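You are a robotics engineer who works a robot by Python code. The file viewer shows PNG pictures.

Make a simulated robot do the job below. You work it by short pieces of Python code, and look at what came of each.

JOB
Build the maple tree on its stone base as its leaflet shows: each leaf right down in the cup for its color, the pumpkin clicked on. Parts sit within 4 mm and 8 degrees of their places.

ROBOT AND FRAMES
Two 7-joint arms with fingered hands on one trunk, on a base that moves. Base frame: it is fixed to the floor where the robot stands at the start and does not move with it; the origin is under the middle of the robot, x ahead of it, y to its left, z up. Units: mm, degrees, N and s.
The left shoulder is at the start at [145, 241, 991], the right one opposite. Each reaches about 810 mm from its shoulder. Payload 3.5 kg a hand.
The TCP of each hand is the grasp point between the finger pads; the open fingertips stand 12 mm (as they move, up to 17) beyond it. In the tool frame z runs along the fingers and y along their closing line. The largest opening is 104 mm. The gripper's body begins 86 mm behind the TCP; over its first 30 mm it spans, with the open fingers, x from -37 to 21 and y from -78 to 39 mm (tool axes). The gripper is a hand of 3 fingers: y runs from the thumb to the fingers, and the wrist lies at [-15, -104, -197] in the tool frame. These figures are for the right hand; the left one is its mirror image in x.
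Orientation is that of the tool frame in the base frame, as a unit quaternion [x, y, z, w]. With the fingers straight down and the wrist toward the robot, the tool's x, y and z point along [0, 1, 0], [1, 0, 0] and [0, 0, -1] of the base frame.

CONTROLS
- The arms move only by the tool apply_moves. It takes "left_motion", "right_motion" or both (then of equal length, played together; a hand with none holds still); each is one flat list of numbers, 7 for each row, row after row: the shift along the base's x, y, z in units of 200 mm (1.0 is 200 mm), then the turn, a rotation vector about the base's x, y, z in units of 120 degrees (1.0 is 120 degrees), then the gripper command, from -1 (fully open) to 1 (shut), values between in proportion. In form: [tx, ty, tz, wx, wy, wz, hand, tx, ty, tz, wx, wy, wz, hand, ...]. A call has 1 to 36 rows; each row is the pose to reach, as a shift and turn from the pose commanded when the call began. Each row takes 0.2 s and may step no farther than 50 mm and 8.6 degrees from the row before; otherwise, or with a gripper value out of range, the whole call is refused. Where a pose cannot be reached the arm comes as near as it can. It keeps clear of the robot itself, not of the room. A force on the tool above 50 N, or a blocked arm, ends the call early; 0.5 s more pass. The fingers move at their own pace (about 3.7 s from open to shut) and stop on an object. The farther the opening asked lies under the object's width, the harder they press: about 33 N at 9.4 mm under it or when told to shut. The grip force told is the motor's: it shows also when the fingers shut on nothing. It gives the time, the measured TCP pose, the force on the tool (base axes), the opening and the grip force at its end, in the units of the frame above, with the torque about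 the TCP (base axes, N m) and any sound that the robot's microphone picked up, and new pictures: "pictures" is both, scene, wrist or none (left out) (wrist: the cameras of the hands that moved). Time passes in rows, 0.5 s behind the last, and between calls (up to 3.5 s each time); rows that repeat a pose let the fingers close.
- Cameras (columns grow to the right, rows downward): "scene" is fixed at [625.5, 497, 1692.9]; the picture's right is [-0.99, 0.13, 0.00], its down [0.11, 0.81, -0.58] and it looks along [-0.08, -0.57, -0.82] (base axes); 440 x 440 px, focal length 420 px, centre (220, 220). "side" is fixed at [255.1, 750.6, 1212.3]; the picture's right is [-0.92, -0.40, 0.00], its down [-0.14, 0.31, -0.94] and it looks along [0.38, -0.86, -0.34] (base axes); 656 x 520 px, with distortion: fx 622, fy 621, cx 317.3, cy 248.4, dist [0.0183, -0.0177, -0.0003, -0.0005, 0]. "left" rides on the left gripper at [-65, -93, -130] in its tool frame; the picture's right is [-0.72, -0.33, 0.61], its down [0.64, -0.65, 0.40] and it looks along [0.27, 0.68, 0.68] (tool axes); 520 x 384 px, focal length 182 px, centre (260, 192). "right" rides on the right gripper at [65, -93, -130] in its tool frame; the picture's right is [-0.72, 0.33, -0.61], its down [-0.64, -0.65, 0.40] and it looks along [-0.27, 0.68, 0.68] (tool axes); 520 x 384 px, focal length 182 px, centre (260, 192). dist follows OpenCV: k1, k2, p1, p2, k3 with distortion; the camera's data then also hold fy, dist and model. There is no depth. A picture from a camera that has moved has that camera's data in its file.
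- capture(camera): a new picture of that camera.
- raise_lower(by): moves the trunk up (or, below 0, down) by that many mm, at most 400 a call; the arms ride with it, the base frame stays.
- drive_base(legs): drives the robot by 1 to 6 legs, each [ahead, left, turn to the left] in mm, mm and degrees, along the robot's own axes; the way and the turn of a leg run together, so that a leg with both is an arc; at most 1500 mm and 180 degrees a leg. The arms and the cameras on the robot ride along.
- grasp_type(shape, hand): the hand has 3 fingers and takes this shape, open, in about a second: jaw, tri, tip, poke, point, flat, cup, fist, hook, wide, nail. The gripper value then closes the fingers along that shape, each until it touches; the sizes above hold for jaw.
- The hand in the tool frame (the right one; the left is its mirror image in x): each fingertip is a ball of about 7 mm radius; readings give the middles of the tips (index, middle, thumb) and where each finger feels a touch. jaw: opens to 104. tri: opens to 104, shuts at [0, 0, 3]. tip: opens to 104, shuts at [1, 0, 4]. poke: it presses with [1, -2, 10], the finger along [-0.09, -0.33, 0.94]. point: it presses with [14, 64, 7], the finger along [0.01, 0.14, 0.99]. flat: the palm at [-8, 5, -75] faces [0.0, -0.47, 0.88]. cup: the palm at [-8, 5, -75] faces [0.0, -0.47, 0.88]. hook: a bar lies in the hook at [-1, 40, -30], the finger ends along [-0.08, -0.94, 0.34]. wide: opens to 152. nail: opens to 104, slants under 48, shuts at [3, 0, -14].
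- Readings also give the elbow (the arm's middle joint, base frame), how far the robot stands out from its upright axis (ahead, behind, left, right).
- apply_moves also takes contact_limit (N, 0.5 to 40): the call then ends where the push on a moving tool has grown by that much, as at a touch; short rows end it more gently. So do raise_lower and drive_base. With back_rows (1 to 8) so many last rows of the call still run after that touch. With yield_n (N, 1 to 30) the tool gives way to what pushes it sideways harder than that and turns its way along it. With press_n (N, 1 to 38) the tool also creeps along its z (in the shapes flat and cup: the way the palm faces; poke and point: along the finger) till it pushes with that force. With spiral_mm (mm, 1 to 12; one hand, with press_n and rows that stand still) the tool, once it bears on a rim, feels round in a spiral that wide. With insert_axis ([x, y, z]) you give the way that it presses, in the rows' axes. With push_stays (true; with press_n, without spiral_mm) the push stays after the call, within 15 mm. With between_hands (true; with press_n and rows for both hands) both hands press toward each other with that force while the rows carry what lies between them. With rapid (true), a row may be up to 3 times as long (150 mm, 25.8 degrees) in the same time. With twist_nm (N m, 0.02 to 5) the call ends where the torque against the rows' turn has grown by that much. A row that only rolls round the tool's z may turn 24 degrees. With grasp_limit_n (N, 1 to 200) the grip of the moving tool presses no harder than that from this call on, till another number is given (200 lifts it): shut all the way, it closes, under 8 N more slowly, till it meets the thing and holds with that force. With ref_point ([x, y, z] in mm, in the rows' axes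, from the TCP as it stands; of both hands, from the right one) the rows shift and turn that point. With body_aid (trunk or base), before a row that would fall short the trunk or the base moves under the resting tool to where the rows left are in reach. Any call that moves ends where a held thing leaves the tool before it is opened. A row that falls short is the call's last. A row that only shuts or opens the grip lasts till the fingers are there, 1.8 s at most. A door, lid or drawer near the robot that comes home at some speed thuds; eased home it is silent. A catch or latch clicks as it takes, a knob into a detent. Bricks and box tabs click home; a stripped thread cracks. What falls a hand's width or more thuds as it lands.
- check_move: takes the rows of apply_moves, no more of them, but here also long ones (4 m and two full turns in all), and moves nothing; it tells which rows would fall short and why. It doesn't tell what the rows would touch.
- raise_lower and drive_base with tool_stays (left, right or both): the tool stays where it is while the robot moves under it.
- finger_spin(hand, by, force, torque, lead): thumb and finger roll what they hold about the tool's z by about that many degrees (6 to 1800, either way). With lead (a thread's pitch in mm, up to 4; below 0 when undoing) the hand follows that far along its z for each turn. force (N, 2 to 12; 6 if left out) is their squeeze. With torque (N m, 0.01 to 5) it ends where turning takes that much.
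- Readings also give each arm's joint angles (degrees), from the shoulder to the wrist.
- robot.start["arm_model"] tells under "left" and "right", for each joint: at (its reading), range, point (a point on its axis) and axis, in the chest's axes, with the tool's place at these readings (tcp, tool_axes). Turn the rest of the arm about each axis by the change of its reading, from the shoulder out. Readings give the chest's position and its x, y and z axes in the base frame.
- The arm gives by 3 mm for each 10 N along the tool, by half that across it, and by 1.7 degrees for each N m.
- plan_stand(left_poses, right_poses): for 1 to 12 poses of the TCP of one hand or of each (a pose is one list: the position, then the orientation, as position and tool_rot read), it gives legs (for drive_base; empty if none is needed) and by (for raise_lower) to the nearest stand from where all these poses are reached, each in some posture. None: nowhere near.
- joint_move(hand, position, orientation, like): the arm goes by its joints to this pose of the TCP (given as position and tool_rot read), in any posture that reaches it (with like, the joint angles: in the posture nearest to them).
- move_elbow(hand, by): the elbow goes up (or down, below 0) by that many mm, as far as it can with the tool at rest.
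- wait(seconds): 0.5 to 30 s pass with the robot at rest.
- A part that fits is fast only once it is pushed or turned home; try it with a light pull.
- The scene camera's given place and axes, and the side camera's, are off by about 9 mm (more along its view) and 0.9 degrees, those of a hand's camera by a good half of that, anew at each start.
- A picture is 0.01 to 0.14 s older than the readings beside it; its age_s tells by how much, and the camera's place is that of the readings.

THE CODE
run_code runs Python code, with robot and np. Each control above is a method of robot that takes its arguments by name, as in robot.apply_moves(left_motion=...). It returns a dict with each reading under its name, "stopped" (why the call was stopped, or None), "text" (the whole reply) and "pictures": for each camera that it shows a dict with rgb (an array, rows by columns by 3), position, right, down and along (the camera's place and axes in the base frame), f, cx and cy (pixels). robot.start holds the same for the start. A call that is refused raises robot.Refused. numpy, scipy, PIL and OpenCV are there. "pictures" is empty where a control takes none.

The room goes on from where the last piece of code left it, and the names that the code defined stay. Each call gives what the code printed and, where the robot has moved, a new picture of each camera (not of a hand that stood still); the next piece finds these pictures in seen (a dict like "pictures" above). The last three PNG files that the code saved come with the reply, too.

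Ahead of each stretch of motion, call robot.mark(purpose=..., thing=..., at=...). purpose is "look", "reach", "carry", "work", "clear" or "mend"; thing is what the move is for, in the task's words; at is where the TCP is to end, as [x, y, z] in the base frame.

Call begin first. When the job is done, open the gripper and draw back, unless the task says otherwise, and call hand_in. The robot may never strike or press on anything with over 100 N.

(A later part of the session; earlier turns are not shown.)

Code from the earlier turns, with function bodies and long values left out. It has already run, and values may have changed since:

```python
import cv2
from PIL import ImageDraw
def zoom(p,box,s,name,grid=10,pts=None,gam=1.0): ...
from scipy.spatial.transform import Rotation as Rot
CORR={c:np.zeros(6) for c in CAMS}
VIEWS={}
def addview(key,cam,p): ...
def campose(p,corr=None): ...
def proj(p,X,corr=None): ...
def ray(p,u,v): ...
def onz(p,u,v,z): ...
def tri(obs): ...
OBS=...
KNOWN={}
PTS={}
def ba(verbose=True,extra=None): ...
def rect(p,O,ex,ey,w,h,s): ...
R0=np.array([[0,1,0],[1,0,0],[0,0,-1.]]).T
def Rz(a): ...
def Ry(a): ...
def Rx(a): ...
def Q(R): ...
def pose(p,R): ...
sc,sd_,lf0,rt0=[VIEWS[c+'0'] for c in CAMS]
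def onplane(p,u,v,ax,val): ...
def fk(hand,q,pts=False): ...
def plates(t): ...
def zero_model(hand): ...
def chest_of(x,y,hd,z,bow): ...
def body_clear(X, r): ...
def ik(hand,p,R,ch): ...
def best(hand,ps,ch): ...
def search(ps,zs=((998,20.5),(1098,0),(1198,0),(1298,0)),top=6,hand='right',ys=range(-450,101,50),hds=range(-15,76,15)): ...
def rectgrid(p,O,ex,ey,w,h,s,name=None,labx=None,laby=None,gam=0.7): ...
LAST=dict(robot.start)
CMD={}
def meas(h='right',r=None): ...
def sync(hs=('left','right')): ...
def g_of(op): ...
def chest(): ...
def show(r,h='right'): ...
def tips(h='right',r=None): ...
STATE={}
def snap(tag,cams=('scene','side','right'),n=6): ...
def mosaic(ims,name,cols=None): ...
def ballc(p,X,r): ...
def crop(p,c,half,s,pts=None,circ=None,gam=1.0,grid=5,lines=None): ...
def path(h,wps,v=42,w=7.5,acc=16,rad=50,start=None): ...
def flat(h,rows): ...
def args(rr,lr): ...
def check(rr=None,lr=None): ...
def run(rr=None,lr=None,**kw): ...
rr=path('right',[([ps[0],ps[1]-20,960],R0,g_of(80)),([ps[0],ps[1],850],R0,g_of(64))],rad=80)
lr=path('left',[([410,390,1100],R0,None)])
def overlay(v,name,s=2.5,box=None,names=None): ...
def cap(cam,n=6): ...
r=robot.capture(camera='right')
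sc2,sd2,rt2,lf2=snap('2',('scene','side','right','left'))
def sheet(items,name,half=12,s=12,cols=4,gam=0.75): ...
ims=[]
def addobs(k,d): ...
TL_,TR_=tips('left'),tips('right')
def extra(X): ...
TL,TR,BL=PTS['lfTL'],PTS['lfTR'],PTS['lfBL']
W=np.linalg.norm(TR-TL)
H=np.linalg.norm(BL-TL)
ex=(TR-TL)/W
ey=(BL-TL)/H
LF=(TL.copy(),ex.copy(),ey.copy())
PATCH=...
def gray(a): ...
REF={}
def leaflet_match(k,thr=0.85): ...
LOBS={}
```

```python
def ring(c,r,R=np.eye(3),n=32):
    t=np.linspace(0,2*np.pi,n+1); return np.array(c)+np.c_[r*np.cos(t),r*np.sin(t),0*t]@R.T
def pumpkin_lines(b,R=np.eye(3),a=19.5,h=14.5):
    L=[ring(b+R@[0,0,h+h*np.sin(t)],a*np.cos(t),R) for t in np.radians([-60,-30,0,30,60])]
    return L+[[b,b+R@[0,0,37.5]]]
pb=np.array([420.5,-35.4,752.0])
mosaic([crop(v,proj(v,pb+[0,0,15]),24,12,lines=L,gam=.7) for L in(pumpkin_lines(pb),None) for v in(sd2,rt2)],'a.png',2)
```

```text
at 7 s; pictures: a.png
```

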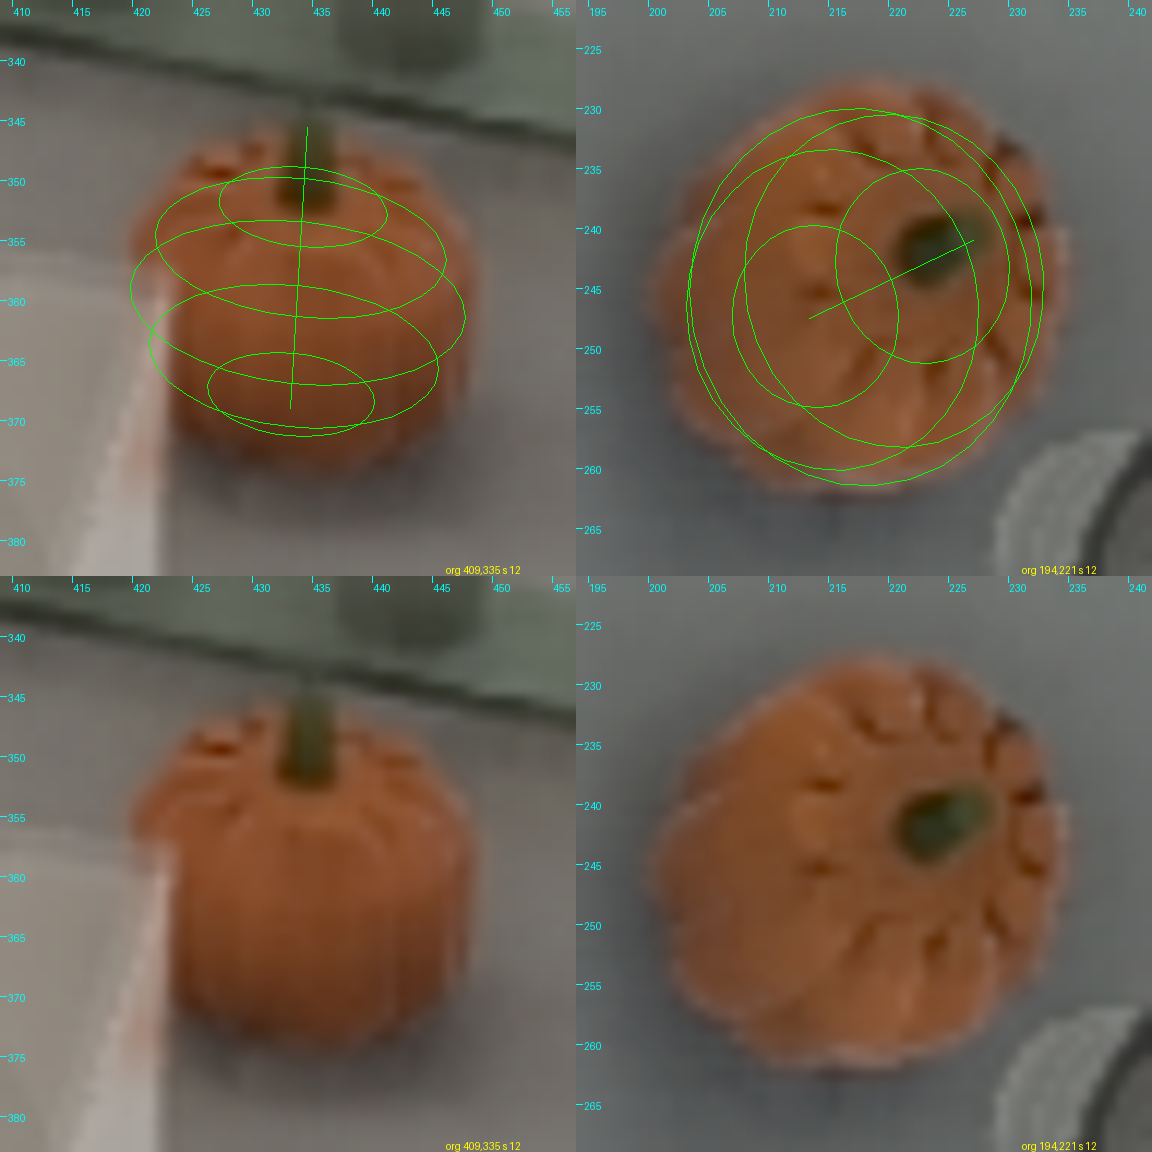

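```python
robot.mark(purpose='reach',thing='pumpkin',at=[420,-34,770.5])
r=run(path('right',[([420,-34,771],R0,g_of(56))],v=30,acc=10))
rt3,=snap('3',('right',))
def grip(g,n=1,**kw):
    p,R=CMD['right']; return run([(p,R,g)]*n,**kw)
r=grip(1.0,1,grasp_limit_n=25)
sd4,rt4=snap('4',('side','right'))
mosaic([crop(v,proj(v,pb+[0,0,15]),40,7,lines=pumpkin_lines(pb)[2::3],circ=ballc(v,tips('right',STATE[t]),7),gam=.7) for v,t in((rt3,'3'),(rt4,'4'),(sd4,'4'))],'a.png',2)
```

```text
t 8.4 stopped None 
  right [419.3 -34.2 769.3] rot [0. 0. 0.] F [-0.6, -0.4, 0.1] M [-0.03, -0.01, 0.0] open 55.3 grip 0.0
  q [74.3, 18.3, -111.4, 108.4, 21.3, -81.3, 108.4] elbow [336.7, -310.3, 1067.9] tips [[5.6, 34.7, 3.9], [-10.7, 35.7, 3.7], [-0.4, -34.6, 3.3]]
   right joints allow a turn about the tool's z of : [100.0, -360.0]
  err right [-0.7 -0.2 -1.7]
t 10.1 stopped None 
  right [419.  -34.5 769.1] rot [0. 0. 0.] F [-1.1, 0.6, -0.1] M [-0.02, -0.01, -0.01] open 30.4 grip 24.7
  q [74.3, 18.4, -111.4, 108.4, 21.3, -81.3, 108.4] elbow [336.7, -310.3, 1067.9] tips [[5.8, 22.5, 3.7], [-11.4, 23.0, 4.3], [-0.4, -25.6, 3.4]]
   left_mean force : [-0.16, -0.04, 0.17]
   right_mean force : [-0.15, 0.11, 0.14]
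   right_touch : [[3.1, 17.8, 4.1], [-9.2, 18.3, 3.7], [-0.9, -20.0, 3.6]]
   right joints allow a turn about the tool's z of : [100.0, -360.0]
  err right [-1.  -0.5 -1.9]
at 10 s; pictures: scene, right, side, a.png
```

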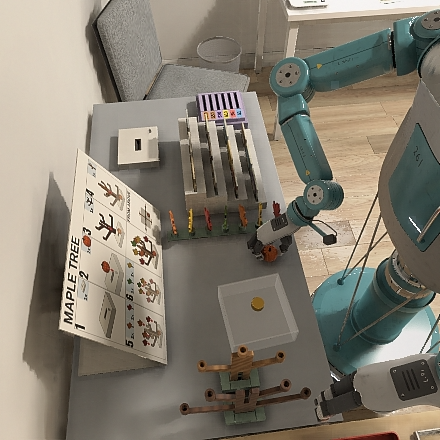

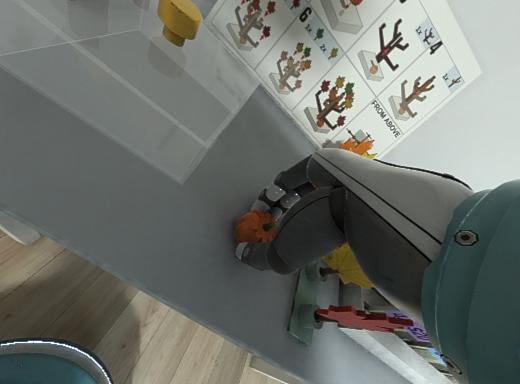

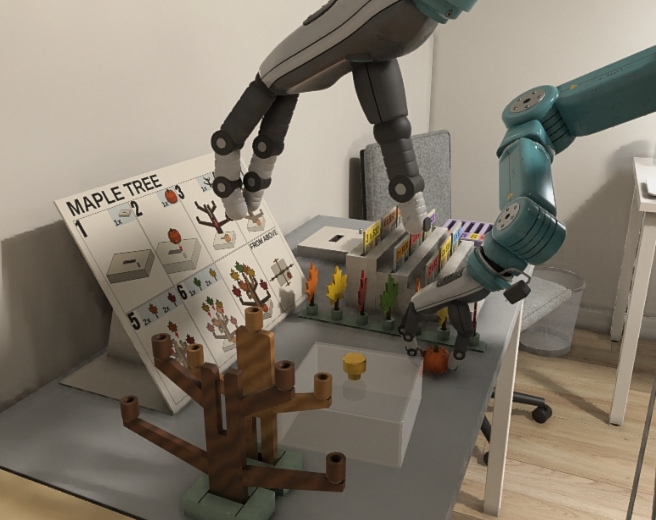

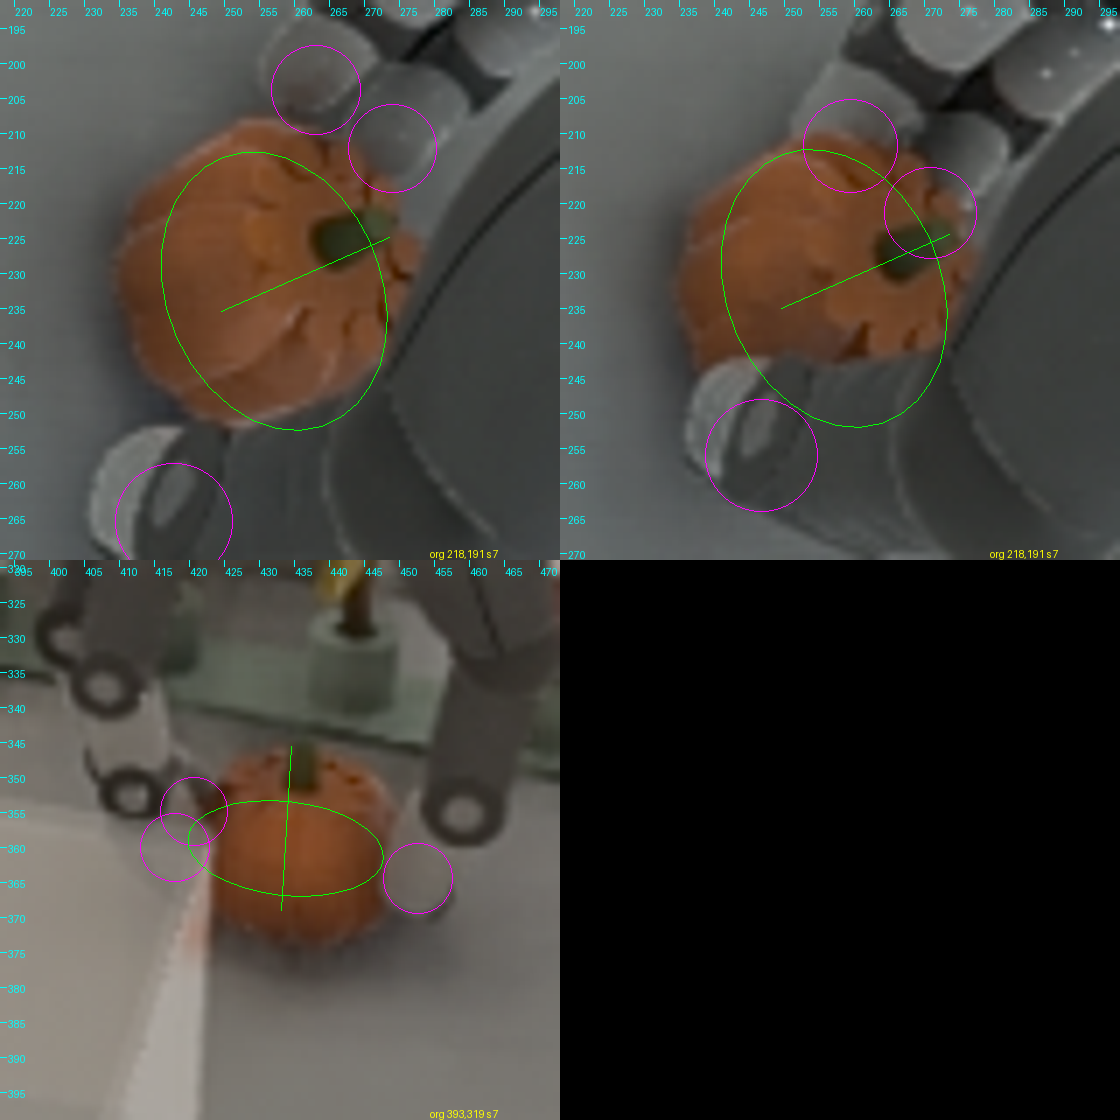

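```python
def search2(ps,xs,ys,hds,hand='right'):
    out=[]
    for x in xs:
        for y in ys:
            for hd in hds:
                ch=chest_of(x,y,hd,1195,7.7); m=99
                for p in ps:
                    m=min(m,best(hand,p,ch)[0])
                    if m<0: break
                if m>=0: out.append((round(float(m),1),x,y,hd))
    out.sort(reverse=True); return out
def plates(t): 
    RL=Ry(-t)@Rz(90)@R0
    return [pose([543,319,900],Rz(90)@R0),pose([543,319,1130],Rz(90)@R0),pose([738,-459,900],R0),pose([738,-459,1080],R0),pose([542,256,905],RL),pose([542,256,1080],RL),pose([738,-459,1100],RL),pose([738,-459,930],RL),pose([698,-504,795],R0)]
for t in(0,15,25):
    o=search2(plates(t),range(50,151,25),range(-200,51,25),range(10,66,5)); print(t,o[:8])
```

```text
0 [(22.2, 150, -150, 45), (21.5, 125, -150, 45), (21.4, 125, -175, 50), (20.6, 150, -125, 40), (20.4, 150, -125, 45), (19.8, 125, -150, 50), (19.7, 150, -100, 35), (19.5, 150, -175, 50)]
15 [(27.6, 125, -100, 40), (27.1, 100, -125, 45), (26.9, 150, -75, 35), (26.6, 125, -75, 35), (26.0, 100, -100, 40), (25.8, 100, -75, 35), (25.7, 150, -100, 40), (25.6, 75, -125, 50)]
25 [(30.3, 75, -75, 40), (29.7, 125, -50, 35), (29.7, 100, -100, 40), (29.6, 150, -25, 30), (29.4, 125, -25, 30), (29.3, 50, -100, 45), (29.1, 100, -50, 35), (28.9, 100, -75, 40)]
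at 10 s; pictures: none, as the robot has not moved
```

```python
print('note top',tri({'side0':(364,232),'left0':(437.8,183),'right0':(186.5,157)}))
print('far note',onz(sd_,409.5,196.5,884), 'rack far corner',onz(sc2,178.5,118,849), onz(sd_,422,215,849))
print('purple',tri({'side0':(509,226),'right0':(283,340)}))
rr=path('right',[([425,-40,900],R0,None),([500,-170,965],R0,None),([660,-480,945],R0,None)],rad=70)
check(rr)
for f in(0,.33,.66,1):
    print(best('right',pose([660,-480,945],R0),chest_of(3.5+121*f,-3-132*f,44*f,1195,7.7)))
print(np.array([a[0] for a in rr]))
print(LAST['robot x, y, heading'])
```

```text
note top [ 586.78 -204.86  886.63]
far note [ 582.97 -478.14  884.  ] rack far corner [ 607.33 -479.43  849.  ] [ 553.19 -472.02  849.  ]
purple [ 403.34 -657.09  791.33]
rows 18 every row is in reach
right fingertips at the last pose, as now bent (base frame): [[682.0, -474.0, 940.0], [683.0, -491.0, 940.0], [635.0, -480.0, 941.0]]
(np.float64(25.581977718753286), array([ 64.37,  32.23,  -4.61,  50.58,  33.31, -73.88, -17.33]), array([ 300.07, -402.41, 1075.38]))
(np.float64(55.069713468374246), array([ 42.8 ,  86.38, -41.31,  88.93,  74.48, -48.56,  21.23]), array([ 281.61, -543.05, 1173.66]))
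(np.float64(33.25215262879948), array([ 104.03,   15.56,  102.81,  110.75,  -53.45,  -81.34, -104.64]), array([ 557.29, -225.51, 1217.21]))
(np.float64(19.587454384392174), array([-35.94,  24.28,  83.78, 124.41,  56.28, -86.87,   4.76]), array([ 314.66, -494.33,  999.68]))
[[ 420.33  -34.39  779.41]
 [ 421.23  -35.47  802.7 ]
 [ 422.71  -37.28  839.98]
 [ 428.54  -46.66  878.74]
 [ 441.62  -68.92  909.65]
 [ 459.22  -99.32  929.66]
 [ 477.9  -131.84  945.07]
 [ 496.91 -165.98  955.83]
 [ 515.98 -201.37  961.  ]
 [ 534.74 -237.3   960.66]
 [ 553.31 -273.28  958.34]
 [ 571.88 -309.27  956.01]
 [ 590.45 -345.26  953.69]
 [ 609.03 -381.24  951.37]
 [ 627.6  -417.23  949.05]
 [ 644.88 -450.71  946.89]
 [ 655.84 -471.94  945.52]
 [ 660.   -480.    945.  ]]
[3.5, -3.1, 0.0]
at 10 s; pictures: scene, side
```

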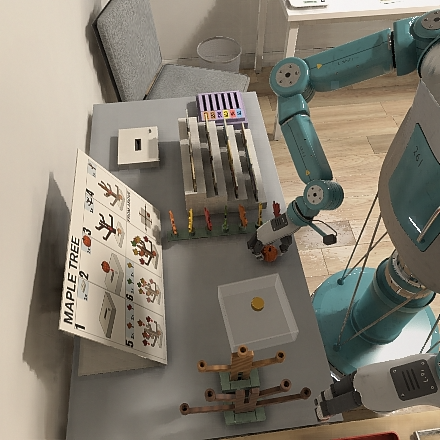

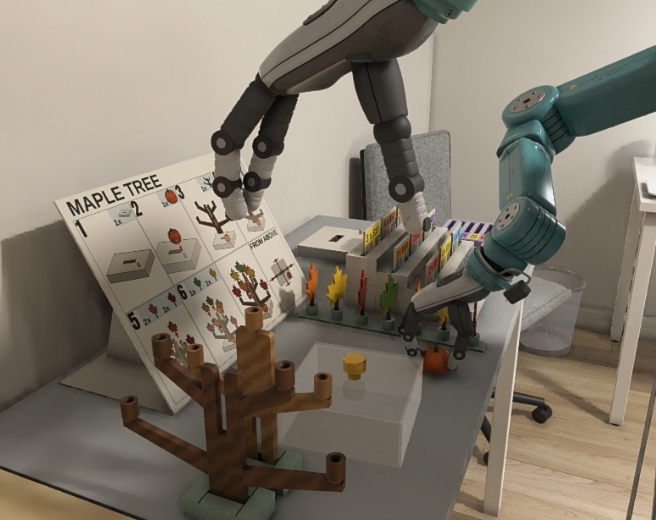

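```python
robot.mark(purpose='carry',thing='pumpkin',at=[698,-503,795])
r=run(path('right',[([423,-38,905],R0,None),([500,-170,965],R0,None),([665,-483,938],R0,None)],rad=70))
sc5,sd5,rt5=snap('5')
def leg(x,y,hd):
    x0,y0,h0=LAST['robot x, y, heading']; th=hd-h0
    d=Rz(-(h0+th/2))@np.array([x-x0,y-y0,0])/np.sinc(np.radians(th/2)/np.pi); return [float(d[0]),float(d[1]),float(th)]
if not r['stopped']:
    r=robot.drive_base(legs=[leg(125,-135,44)],tool_stays='right'); print(r['text']); LAST.update(r); sync()
    sc6,sd6,rt6=snap('6')
    overlay(rt5,'a.png');overlay(rt6,'b.png')
```

```text
t 11.7 stopped stopped in row 7 (right hand): the held thing left the tool; the commanded pose is now the measured one 
  right [ 473.3 -124.5  942.5] rot [0.16 0.16 0.16] F [-0.4, -0.6, 0.2] M [-0.02, 0.0, 0.0] open 10.1 grip 0.0
  q [94.9, 39.8, -98.1, 124.4, 45.3, -81.5, 90.3] elbow [315.9, -413.3, 1179.1] tips [[5.8, 11.2, 4.4], [-11.4, 13.1, 3.9], [0.8, -10.5, 1.6]]
   right joints allow a turn about the tool's z of : [100.0, -230.0]
   stopped in row 7 (right hand) : the held thing left the tool; the commanded pose is now the measured one
  err right [-191.7  358.5    4.5]
at 12 s; pictures: scene, right, side
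```

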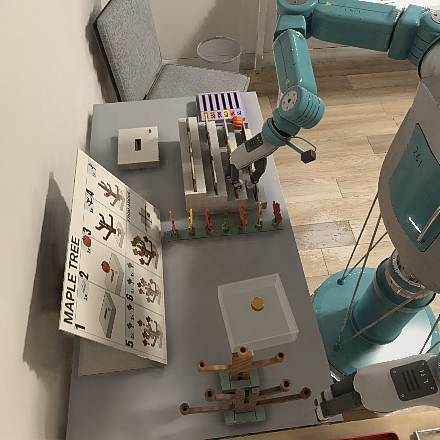

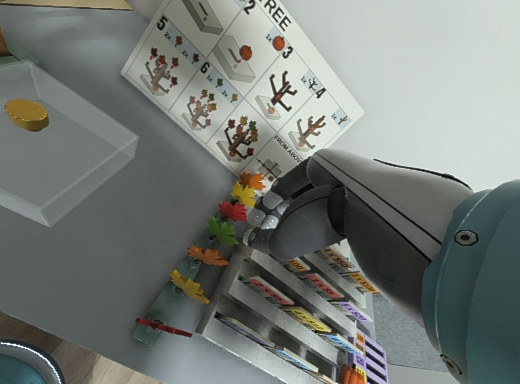

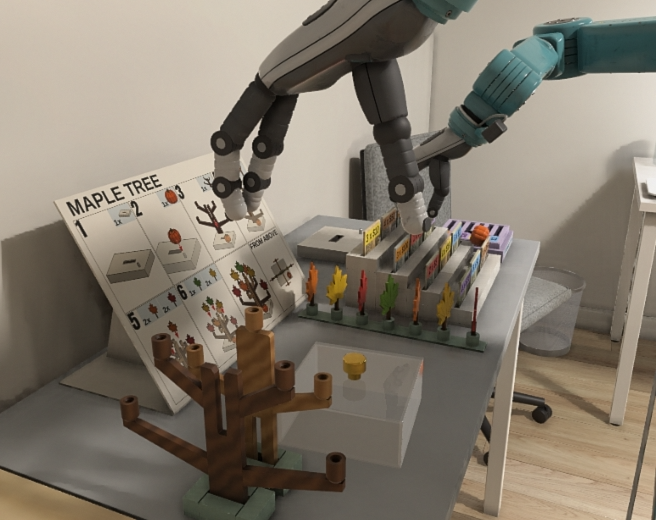

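```python
print(r['text'])
sc5b,sd5b,rt5b=snap('5b')
rp=r['pictures']; print(rp.keys())
mosaic([crop(v,c,h,s,gam=.7,grid=10) for v,c,h,s in((sd5,(480,240),40,7),(sd5b,(480,240),40,7),(sc5,(238,122),28,10),(sc5b,(238,122),28,10))],'a.png',2)
zoom(rt5b,(190,230,400,384),6,'b.png',gam=.7)
mosaic([crop(v,(220,155),(55,70),6,gam=.8,grid=10) for v in(sc2,sc5b)],'c.png')
```

```text
t: 11.7
left_position: [411.0, 389.8, 1100.9]
left_tool_rot: [0.707, 0.708, 0.0, 0.001]
left_contact_force: [-0.2, -0.9, -0.7]
left_moment: [0.0, -0.01, 0.01]
left_opening: 103.5
left_grip_force: 0.1
left_shape: jaw
left_fingertips: [[-6.1, 57.9, 2.2], [11.2, 59.7, 4.1], [-0.2, -59.0, 1.7]]
left_joint angles: [93.5, 92.8, -63.1, 127.8, 82.6, -77.6, 36.3]
left_elbow: [79.1, 541.4, 1205.7]
right_position: [473.3, -124.5, 942.5]
right_tool_rot: [0.706, 0.708, 0.0, -0.002]
right_contact_force: [-0.4, -0.6, 0.2]
right_moment: [-0.02, 0.0, 0.0]
right_opening: 10.1
right_grip_force: 0.0
right_shape: jaw
right_fingertips: [[5.8, 11.2, 4.4], [-11.4, 13.1, 3.9], [0.8, -10.5, 1.6]]
right_joint angles: [94.9, 39.8, -98.1, 124.4, 45.3, -81.5, 90.3]
right_elbow: [315.9, -413.3, 1179.1]
right joints allow a turn about the tool's z of: [100.0, -230.0]
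trunk travel left (down, up): [-291.0, 463.0]
robot x, y, heading: [3.5, -3.1, 0.0]
stands out: [526.0, 240.0, 608.0, 476.0]
chest position: [48.7, -1.0, 1197.4]
chest axes: [[0.9909, 0.0001, -0.1345], [0.0, 1.0, 0.0004], [0.1345, -0.0004, 0.9909]]
stopped in row 7 (right hand): the held thing left the tool; the commanded pose is now the measured one
dict_keys([])
at 12 s; pictures: a.png, b.png, c.png
```

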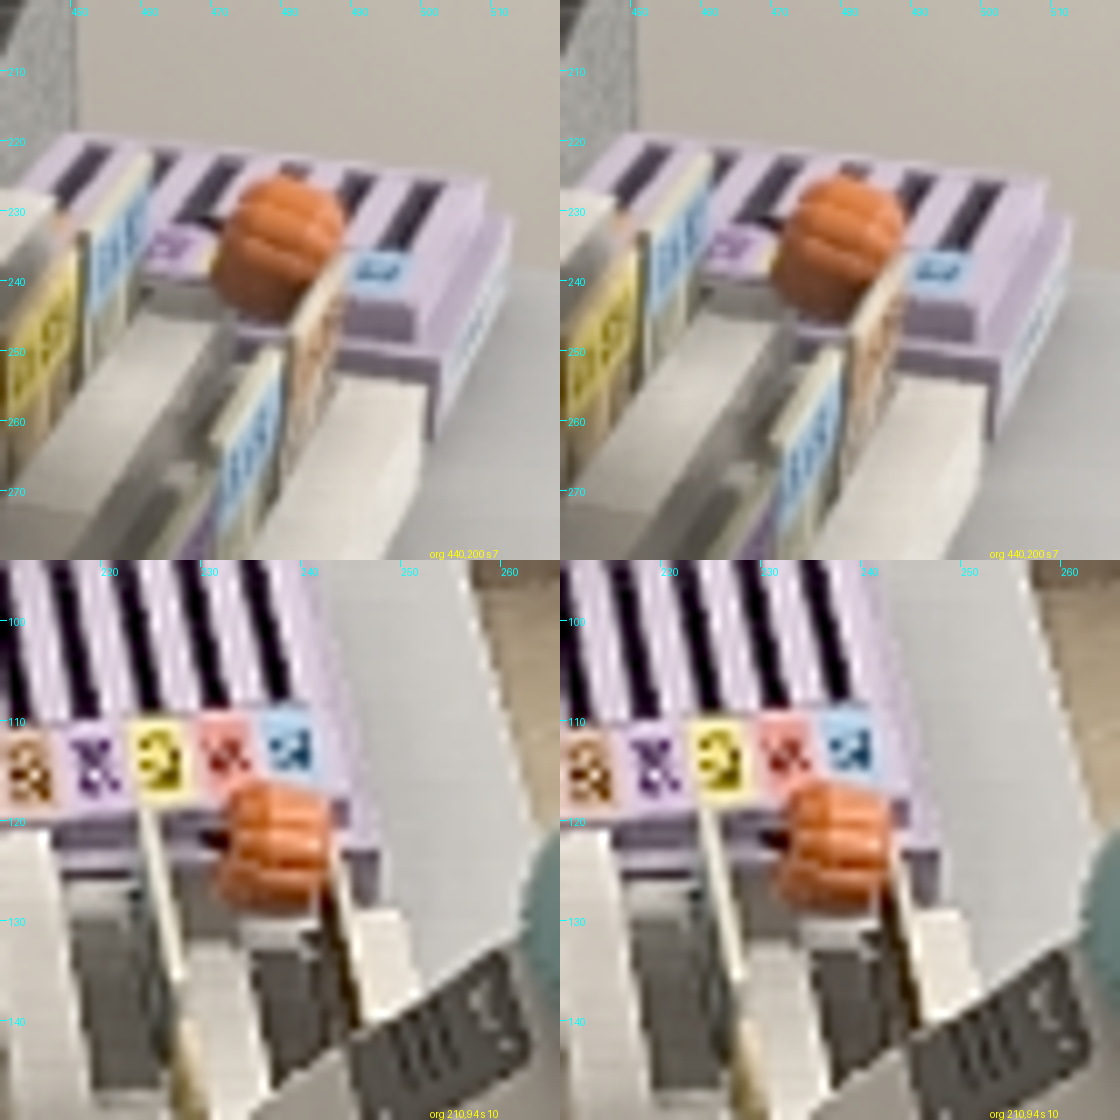

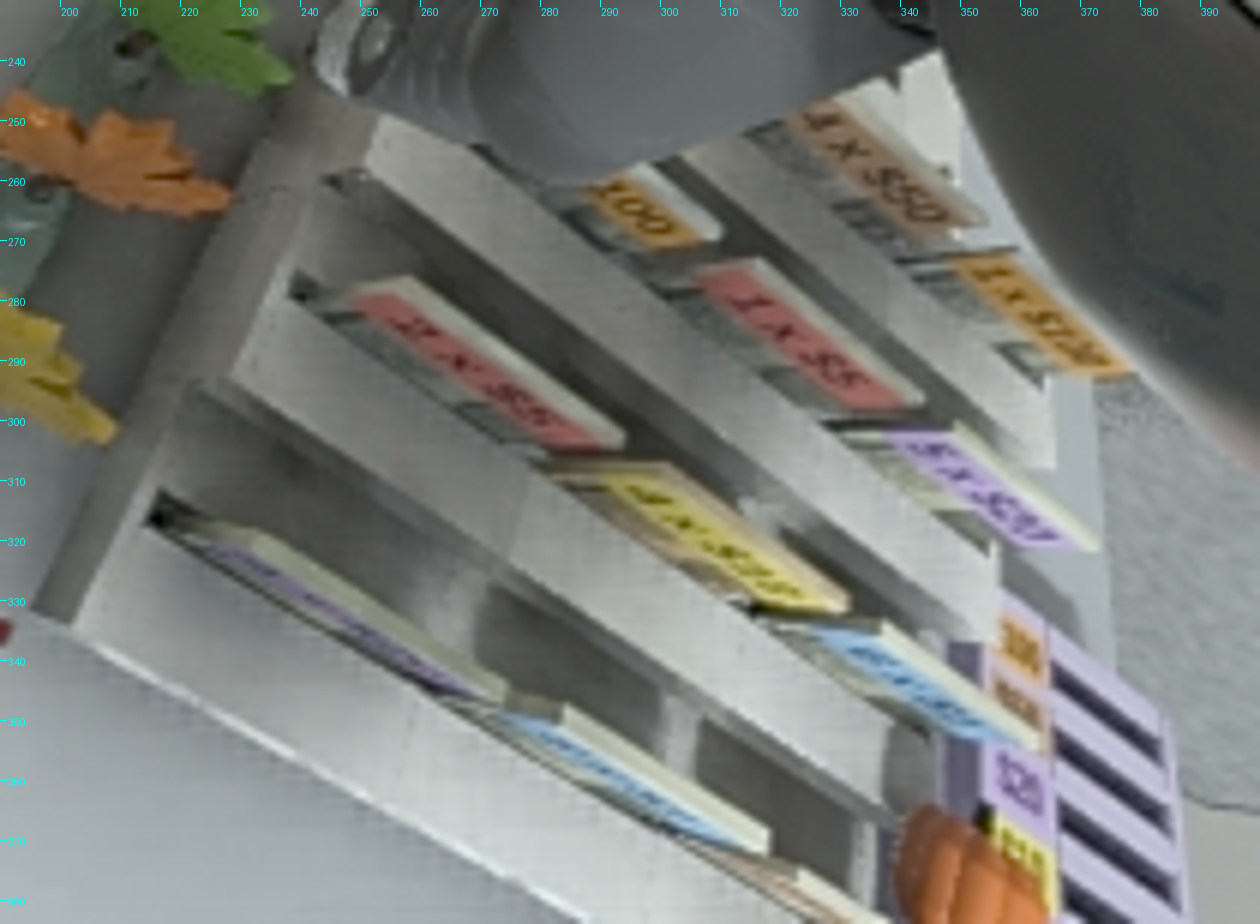

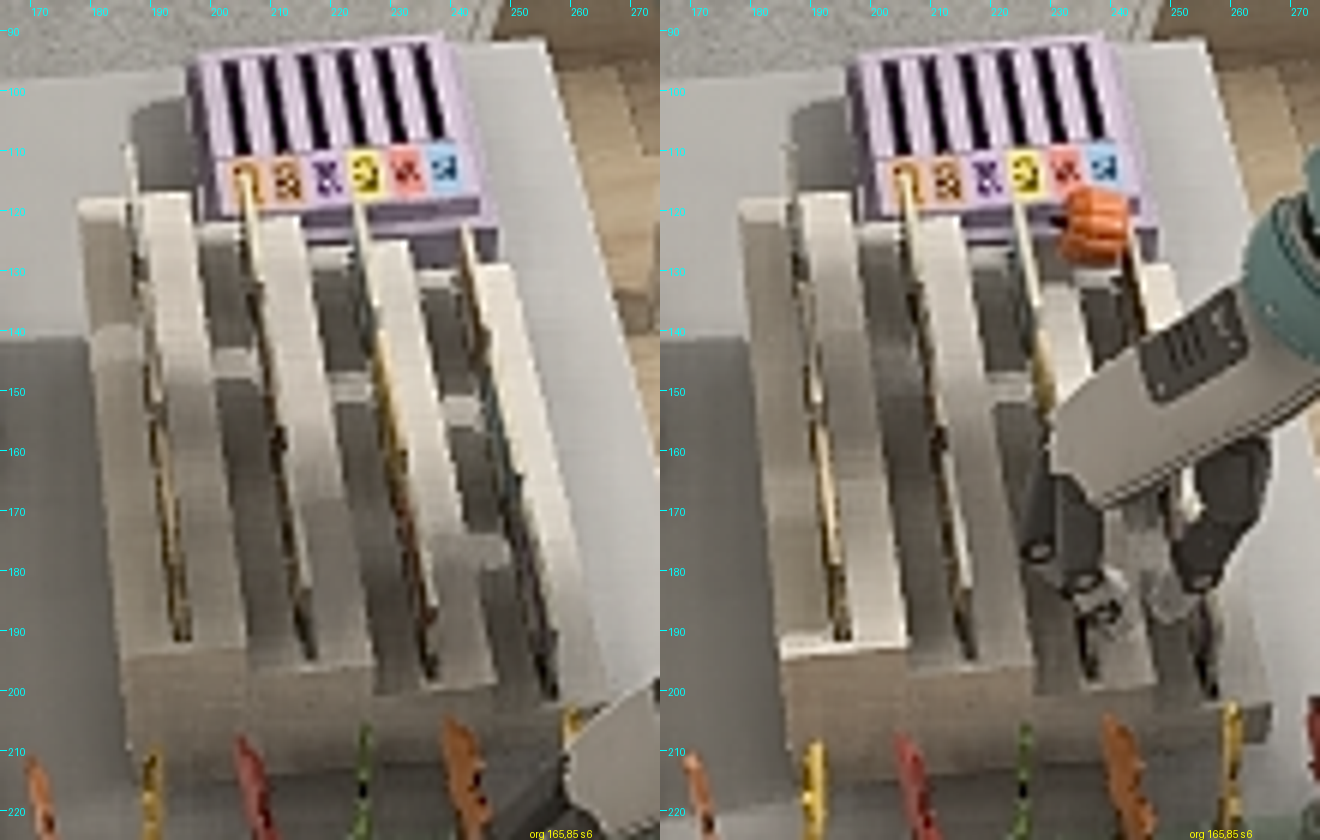

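```python
robot.mark(purpose='mend',thing='pumpkin',at=[473,-124,942])
r=robot.wait(seconds=1.5); show(r)
sc6,sd6,rt6=snap('6')
mosaic([crop(v,c,h,s,gam=.7,grid=10) for v,c,h,s in((sd6,(480,240),60,5),(sc6,(228,112),40,7.5))],'a.png',2)
```

```text
t 13.5 stopped None 
  right [ 473.5 -124.2  942.6] rot [0. 0. 0.] F [0.8, -0.3, -0.1] M [-0.03, 0.0, 0.01] open 0.1 grip 3.1
  q [94.9, 39.8, -98.1, 124.4, 45.2, -81.6, 90.4] elbow [315.9, -413.3, 1179.1] tips [[6.3, 5.1, 4.6], [-11.3, 3.8, 3.2], [-1.3, -4.5, 1.5]]
   left_mean force : [0.05, -0.16, 0.04]
   right_mean force : [0.09, -0.1, 0.07]
at 13 s; pictures: scene, right, side, a.png
```

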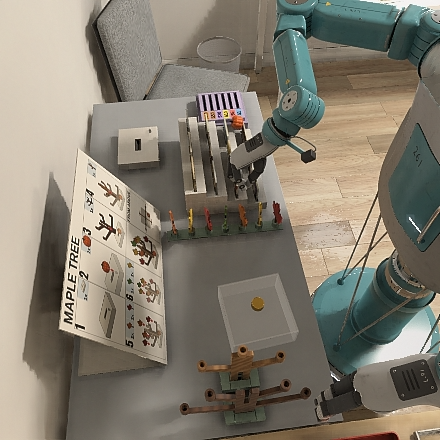

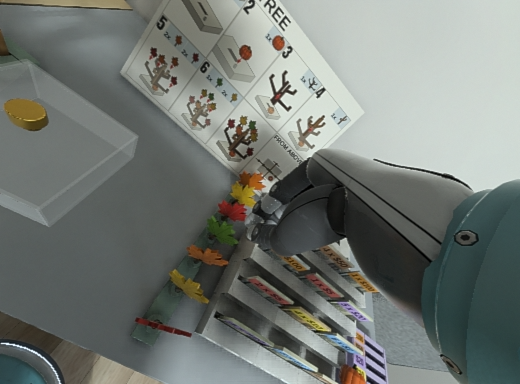

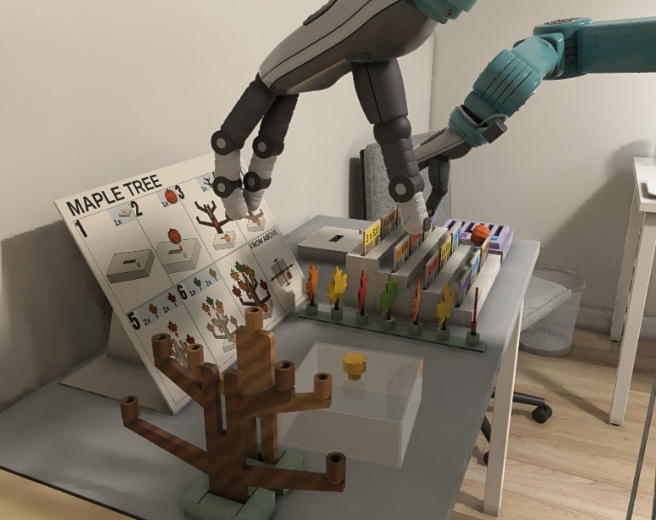

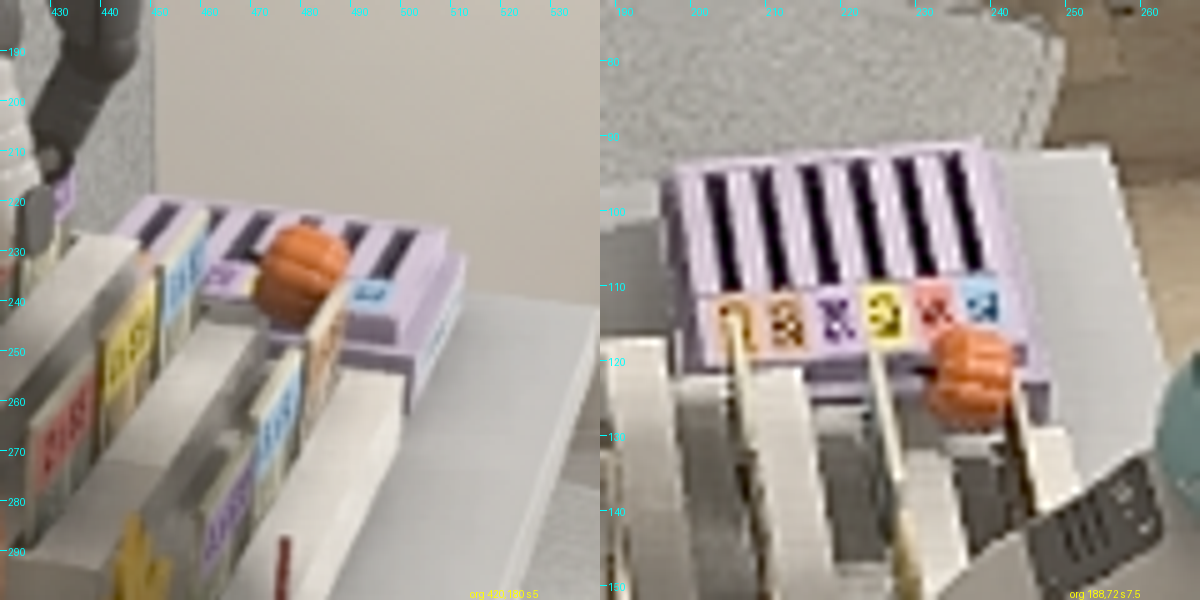

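```python
addobs('right3',{'pstem':(271.3,223.2)})
print([leaflet_match(k) for k in['right3','right6']])
ba(False,extra); print(CORR)
pc=tri({'side6':(479.8,235.0),'scene6':(237.3,122.7),'right6':(352.5,381)}); st=tri({'side6':(467,231.3),'scene6':(230,121.3),'right6':(354.5,364.3)})
print(pc,st,st-pc,[proj(v,pc) for v in(sd6,sc6,rt6)],[proj(v,st) for v in(sd6,sc6,rt6)])
print('step2 far corner',tri({'side2':(474,242),'scene2':(232.7,125.2),'right6':(337.5,368)}))
print('step1 far corner',tri({'side2':(500.5,255.5),'scene2':(250,129)}),onz(sc2,250,129,781))
print('note1 far top',tri({'side2':(487.3,236),'scene2':(242.3,122.5)}))
print('note2 far top',tri({'side6':(460.7,222),'scene6':(224.7,118.8),'right6':(364,354.5)}))
print('note3 far top',tri({'side6':(434.3,208.7),'scene6':(205.7,113.5),'right6':(373,321)}))
print('purple top near corner',tri({'side6':(499,244),'scene6':(244.8,117.6)}),onz(sc6,244.8,117.6,791))
mosaic([crop(v,proj(v,pc),20,15,gam=.7,pts=[proj(v,pc),proj(v,st)]) for v in(sd6,sc6,sd2,sc2)],'a.png',2)
zoom(rt6,(320,340,390,384),16,'b.png',grid=5,gam=.7,pts=[proj(rt6,pc),proj(rt6,st)])
```

```text
[11, 18]
{'scene': array([ 9.46, -3.48,  9.32, -0.06, -0.03,  0.01]), 'side': array([-3.47,  0.81,  4.66,  0.31,  0.28,  0.51]), 'left': array([10.03,  1.9 , -3.99,  0.63, -0.11,  0.04]), 'right': array([ 0.87, -1.33, -5.62,  0.34, -0.48,  0.56])}
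[ 433.14 -466.23  821.85] [ 456.86 -467.34  826.77] [23.72 -1.1   4.92] [array([479.85, 234.91]), array([237.36, 122.5 ]), array([352.01, 380.58])] [array([468.14, 231.05]), array([229.56, 121.72]), array([354.68, 363.85])]
step2 far corner [ 444.82 -471.45  800.28]
step1 far corner [ 390.48 -476.92  780.47] [ 390.17 -476.71  781.  ]
note1 far top [ 418.32 -464.13  821.98]
note2 far top [ 472.21 -461.92  846.15]
note3 far top [ 527.92 -467.75  865.94]
purple top near corner [ 400.16 -520.08  790.07] [ 399.81 -519.52  791.  ]
at 13 s; pictures: a.png, b.png
```

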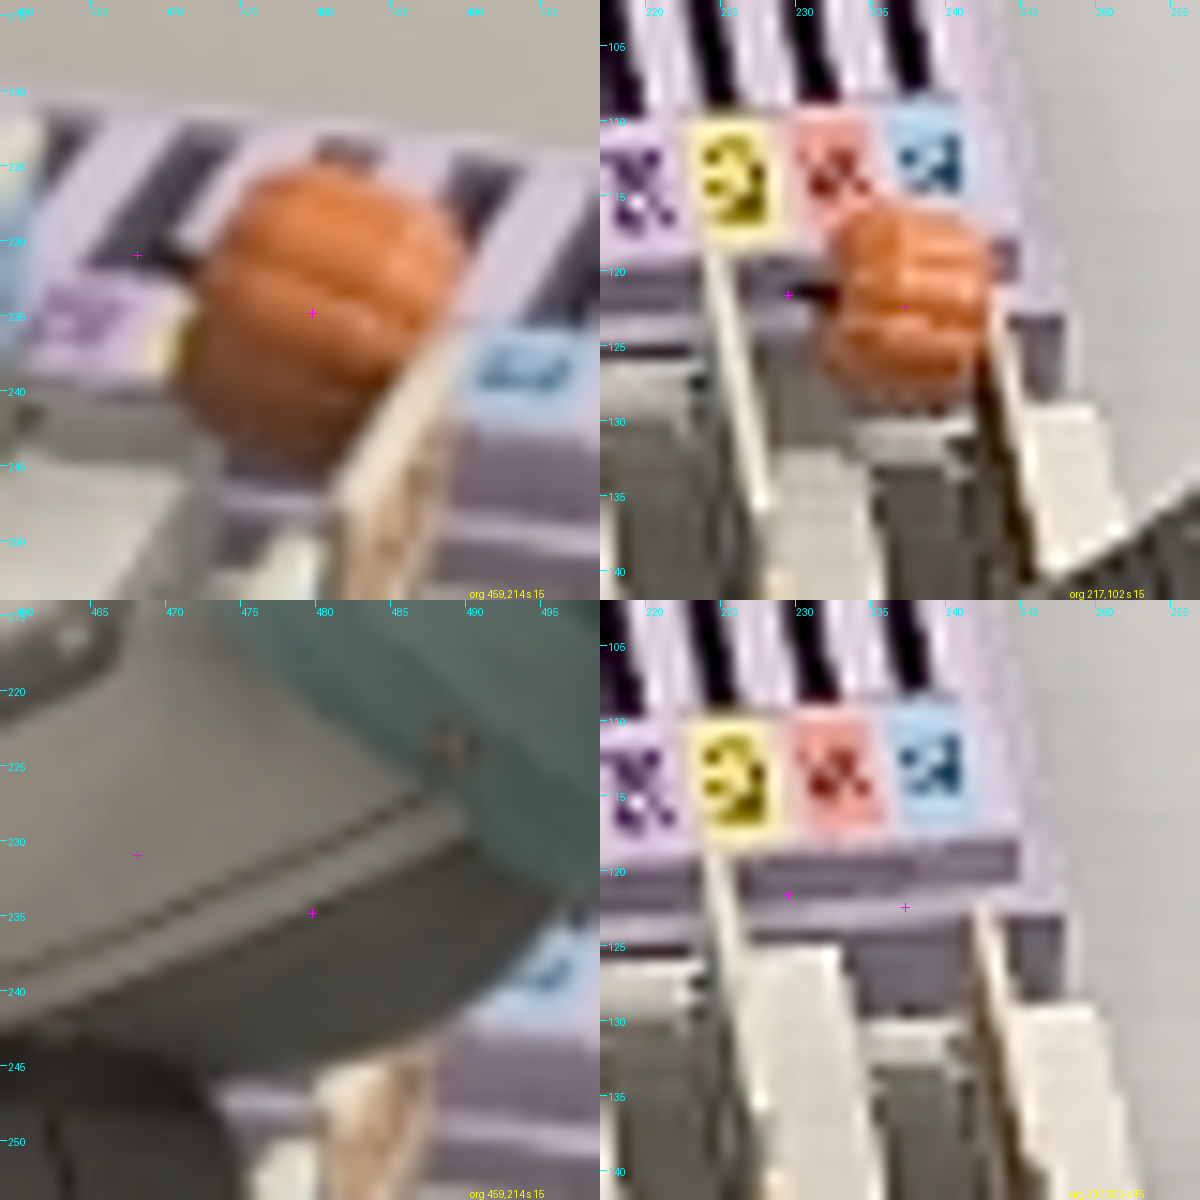

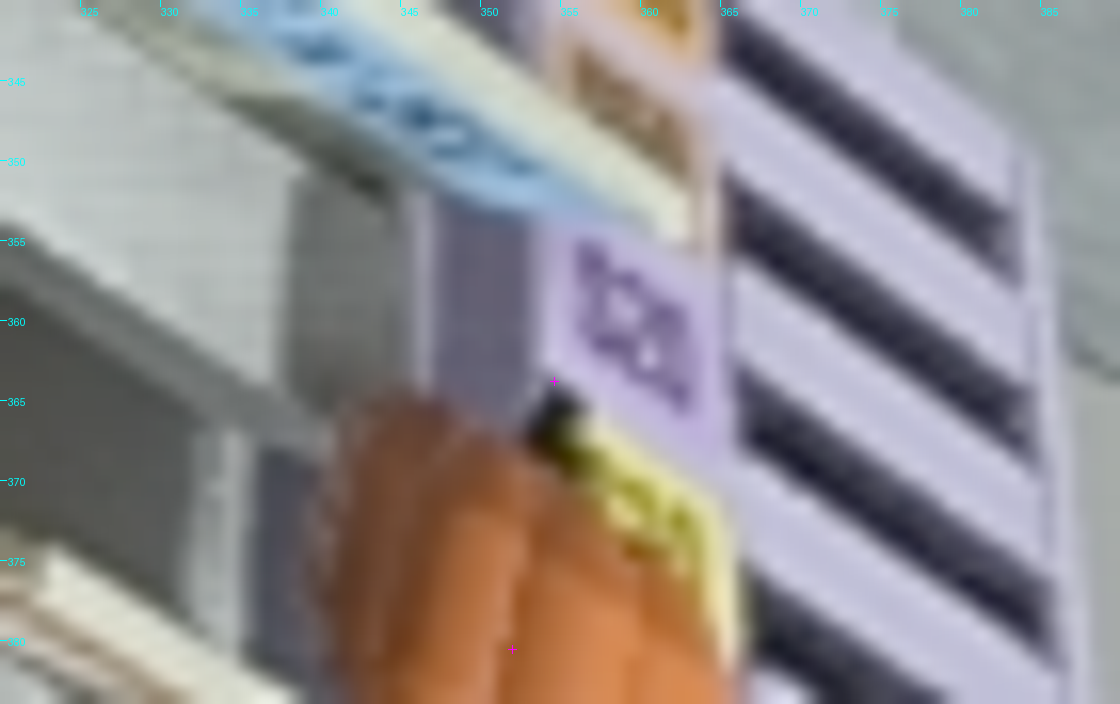

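```python
v=sd4; p4,R4=meas('right',STATE['4'])
def hand_caps(op):
    h=op/2+7
    I=[[6,h,4],[8,h+9,-10],[12,h+15,-34],[13,25,-76]]; M=[[-11,h,4],[-13,h+12,-8],[-17,h+22,-33],[-18,27,-76]]
    T=[[0,-h,3],[0,-h-8,-12],[-1,-h*.6-22,-46],[-2,-45,-92]]
    c=[(I[0],I[1],7.5),(I[1],I[2],8.5),(I[2],I[3],10),(M[0],M[1],7.5),(M[1],M[2],8.5),(M[2],M[3],10),(T[0],T[1],8),(T[1],T[2],9.5),(T[2],T[3],16)]
    c+=[([4,15,-88],[0,-60,-143],20),([-20,15,-88],[-25,-60,-143],20),([-15,-71,-153],[-15,-104,-197],45),([68,-101,-138],[30,-100,-170],20)]
    return [(np.array(a,float),np.array(b,float),r) for a,b,r in c]
def hand_pts(op):
    P=[];Rr=[];I=[]
    for i,(a,b,r) in enumerate(hand_caps(op)):
        for t in np.linspace(0,1,8): P.append(a+(b-a)*t);Rr.append(r);I.append(i)
    return np.array(P),np.array(Rr),np.array(I)
ims=[]
for v,t,op in((sd4,'4',34),(rt4,'4',34),(sc2,'2',62)):
    p,R=meas('right',STATE[t]); P,Rr,_=hand_pts(op); X=p+P@R.T
    k=slice(0,72) if v is rt4 else slice(0,None)
    ims.append(crop(v,proj(v,p+R@[0,-20,-60] if v is not rt4 else p+R@[0,0,-40]),75,4,circ=[ballc(v,x,r)[0] for i,(x,r) in enumerate(zip(X[k],Rr[k])) if i%8 in(0,7)],grid=20,gam=.7))
mosaic(ims,'a.png',2)
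def boxd(X,lo,hi): return np.linalg.norm(np.maximum(np.maximum(np.array(lo)-X,X-np.array(hi)),0),axis=-1)
BOX={'table':([336,-700,700],[890,370,752]),'purple':([392,-660,752],[545,-508,791]),'stone':([678,-535,752],[798,-383,778.4]),'lidbox':([415,55,752],[550,195,840])}
for i in range(4):
    BOX['step%d'%i]=([390+55.5*i,-476,752],[613,-188,781+22.6*i]); BOX['note%d'%i]=([414+55.5*i,-467,752],[422+55.5*i,-198,823+22*i])
def clear(p,R,op,boxes=None):
    P,Rr,I=hand_pts(op); X=np.array(p)+P@R.T; out=[]
    for n,(lo,hi) in (boxes or BOX).items():
        d=boxd(X,lo,hi)-Rr; out.append((round(float(d.min()),1),n,int(I[d.argmin()])))
    return sorted(out)[:3]
ax=np.array([0.974,-0.04,0.225]);ax/=np.linalg.norm(ax)
chB=chest_of(125,-135,44,1195,7.7)
def about(a,deg): return Rot.from_rotvec(np.array(a)/np.linalg.norm(a)*np.radians(deg)).as_matrix()
for yaw in(90,-90):
  for psi in(0,15,30,45,60):
    for th in(25,35,45,55):
        R=about(ax,psi)@Ry(th)@Rz(yaw-2)@R0; p=pc-R@np.array([-2,0,3.7])
        c=clear(p,R,52); c2=clear(p,R,36)
        if min(c[0][0],c2[0][0])>0: print(yaw,psi,th,c[:2],c2[0],'now',round(best('right',pose(p,R),chest())[0]),'B',best('right',pose(p,R),chB)[:2])
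```

```text
90 15 25 [(2.5, 'note0', 0), (7.7, 'note1', 4)] (0.8, 'note0', 0) now -50 B (np.float64(9.226578784470234), array([  95.22,  135.17, -137.77,   89.17,  140.36,  -80.67, -116.02]))
90 15 35 [(1.9, 'note1', 5), (3.7, 'note0', 0)] (0.1, 'note1', 5) now -50 B (np.float64(9.593832344314308), array([ 108.4 ,  136.19, -137.41,   83.55,  129.33,  -94.07, -102.94]))
90 30 25 [(9.5, 'note0', 0), (12.4, 'purple', 6)] (5.8, 'note0', 0) now -50 B (np.float64(6.858485662388858), array([ 114.86,  140.14, -138.28,   74.47,  133.27, -103.5 , -120.27]))
90 30 35 [(10.5, 'note0', 0), (11.8, 'note1', 4)] (6.8, 'note0', 0) now -50 B (np.float64(5.121832552437553), array([ -59.06,   43.6 ,   38.2 ,   70.01,  129.37, -109.88, -113.98]))
90 45 25 [(5.2, 'purple', 7), (9.8, 'step1', 6)] (6.2, 'step1', 6) now -50 B (np.float64(4.542258345834966), array([ -61.32,   56.16,   12.46,   57.56,  155.84, -110.46, -146.07]))
90 45 35 [(5.0, 'purple', 7), (9.8, 'step1', 6)] (6.1, 'step1', 6) now -50 B (np.float64(2.6674554599438522), array([ -54.31,   63.68,   -2.37,   54.56,  158.39, -112.33, -145.43]))
90 45 45 [(2.6, 'note2', 10), (4.7, 'purple', 7)] (2.6, 'note2', 10) now -50 B (np.float64(0.1346868942022894), array([ -39.17,   69.59,  -25.61,   50.85,  161.17, -114.87, -145.25]))
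90 60 35 [(0.8, 'purple', 7), (3.6, 'step1', 6)] (1.9, 'step1', 6) now -50 B (np.float64(-13.271744464497544), array([  -7.84,   66.75,  -83.25,   34.75, -176.48, -128.27, -175.13]))
90 60 45 [(2.0, 'purple', 7), (3.5, 'step1', 6)] (1.4, 'step1', 6) now -50 B (np.float64(-13.776656292087637), array([  -0.31,   66.18,  -87.85,   34.1 ,  176.08, -128.78, -170.67]))
-90 0 25 [(6.3, 'note0', 6), (8.6, 'note1', 8)] (6.0, 'note0', 6) now 21 B (np.float64(7.574362094395127), array([ 50.25, -14.21, 110.83, 136.43, -64.6 , -69.5 ,   4.99]))
-90 15 25 [(5.9, 'note0', 6), (14.8, 'purple', 0)] (5.4, 'note0', 6) now 26 B (np.float64(8.188763539455579), array([ 41.9 ,  -5.44, 108.82, 135.81, -55.21, -90.19, -10.46]))
-90 15 35 [(5.6, 'note0', 6), (11.3, 'note1', 8)] (5.1, 'note0', 6) now 22 B (np.float64(13.954846977009481), array([ 43.83,  -5.61, 105.77, 130.05, -66.72, -86.27,  -9.98]))
-90 30 25 [(9.5, 'step1', 0), (9.7, 'note0', 6)] (3.4, 'step1', 0) now 31 B (np.float64(13.353594332517133), array([ 45.87,   8.36, 115.76, 130.65, -56.29, -97.46, -29.11]))
-90 30 35 [(8.4, 'purple', 1), (9.2, 'note0', 6)] (2.9, 'step1', 0) now 27 B (np.float64(17.31611537303985), array([ 49.23,   6.53, 112.82, 126.68, -66.04, -90.34, -29.18]))
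-90 30 45 [(6.6, 'purple', 1), (8.7, 'note0', 6)] (2.8, 'step1', 0) now 21 B (np.float64(21.8621167796895), array([ 51.13,   4.24, 110.79, 122.14, -75.02, -84.72, -27.6 ]))
at 13 s; pictures: a.png
```

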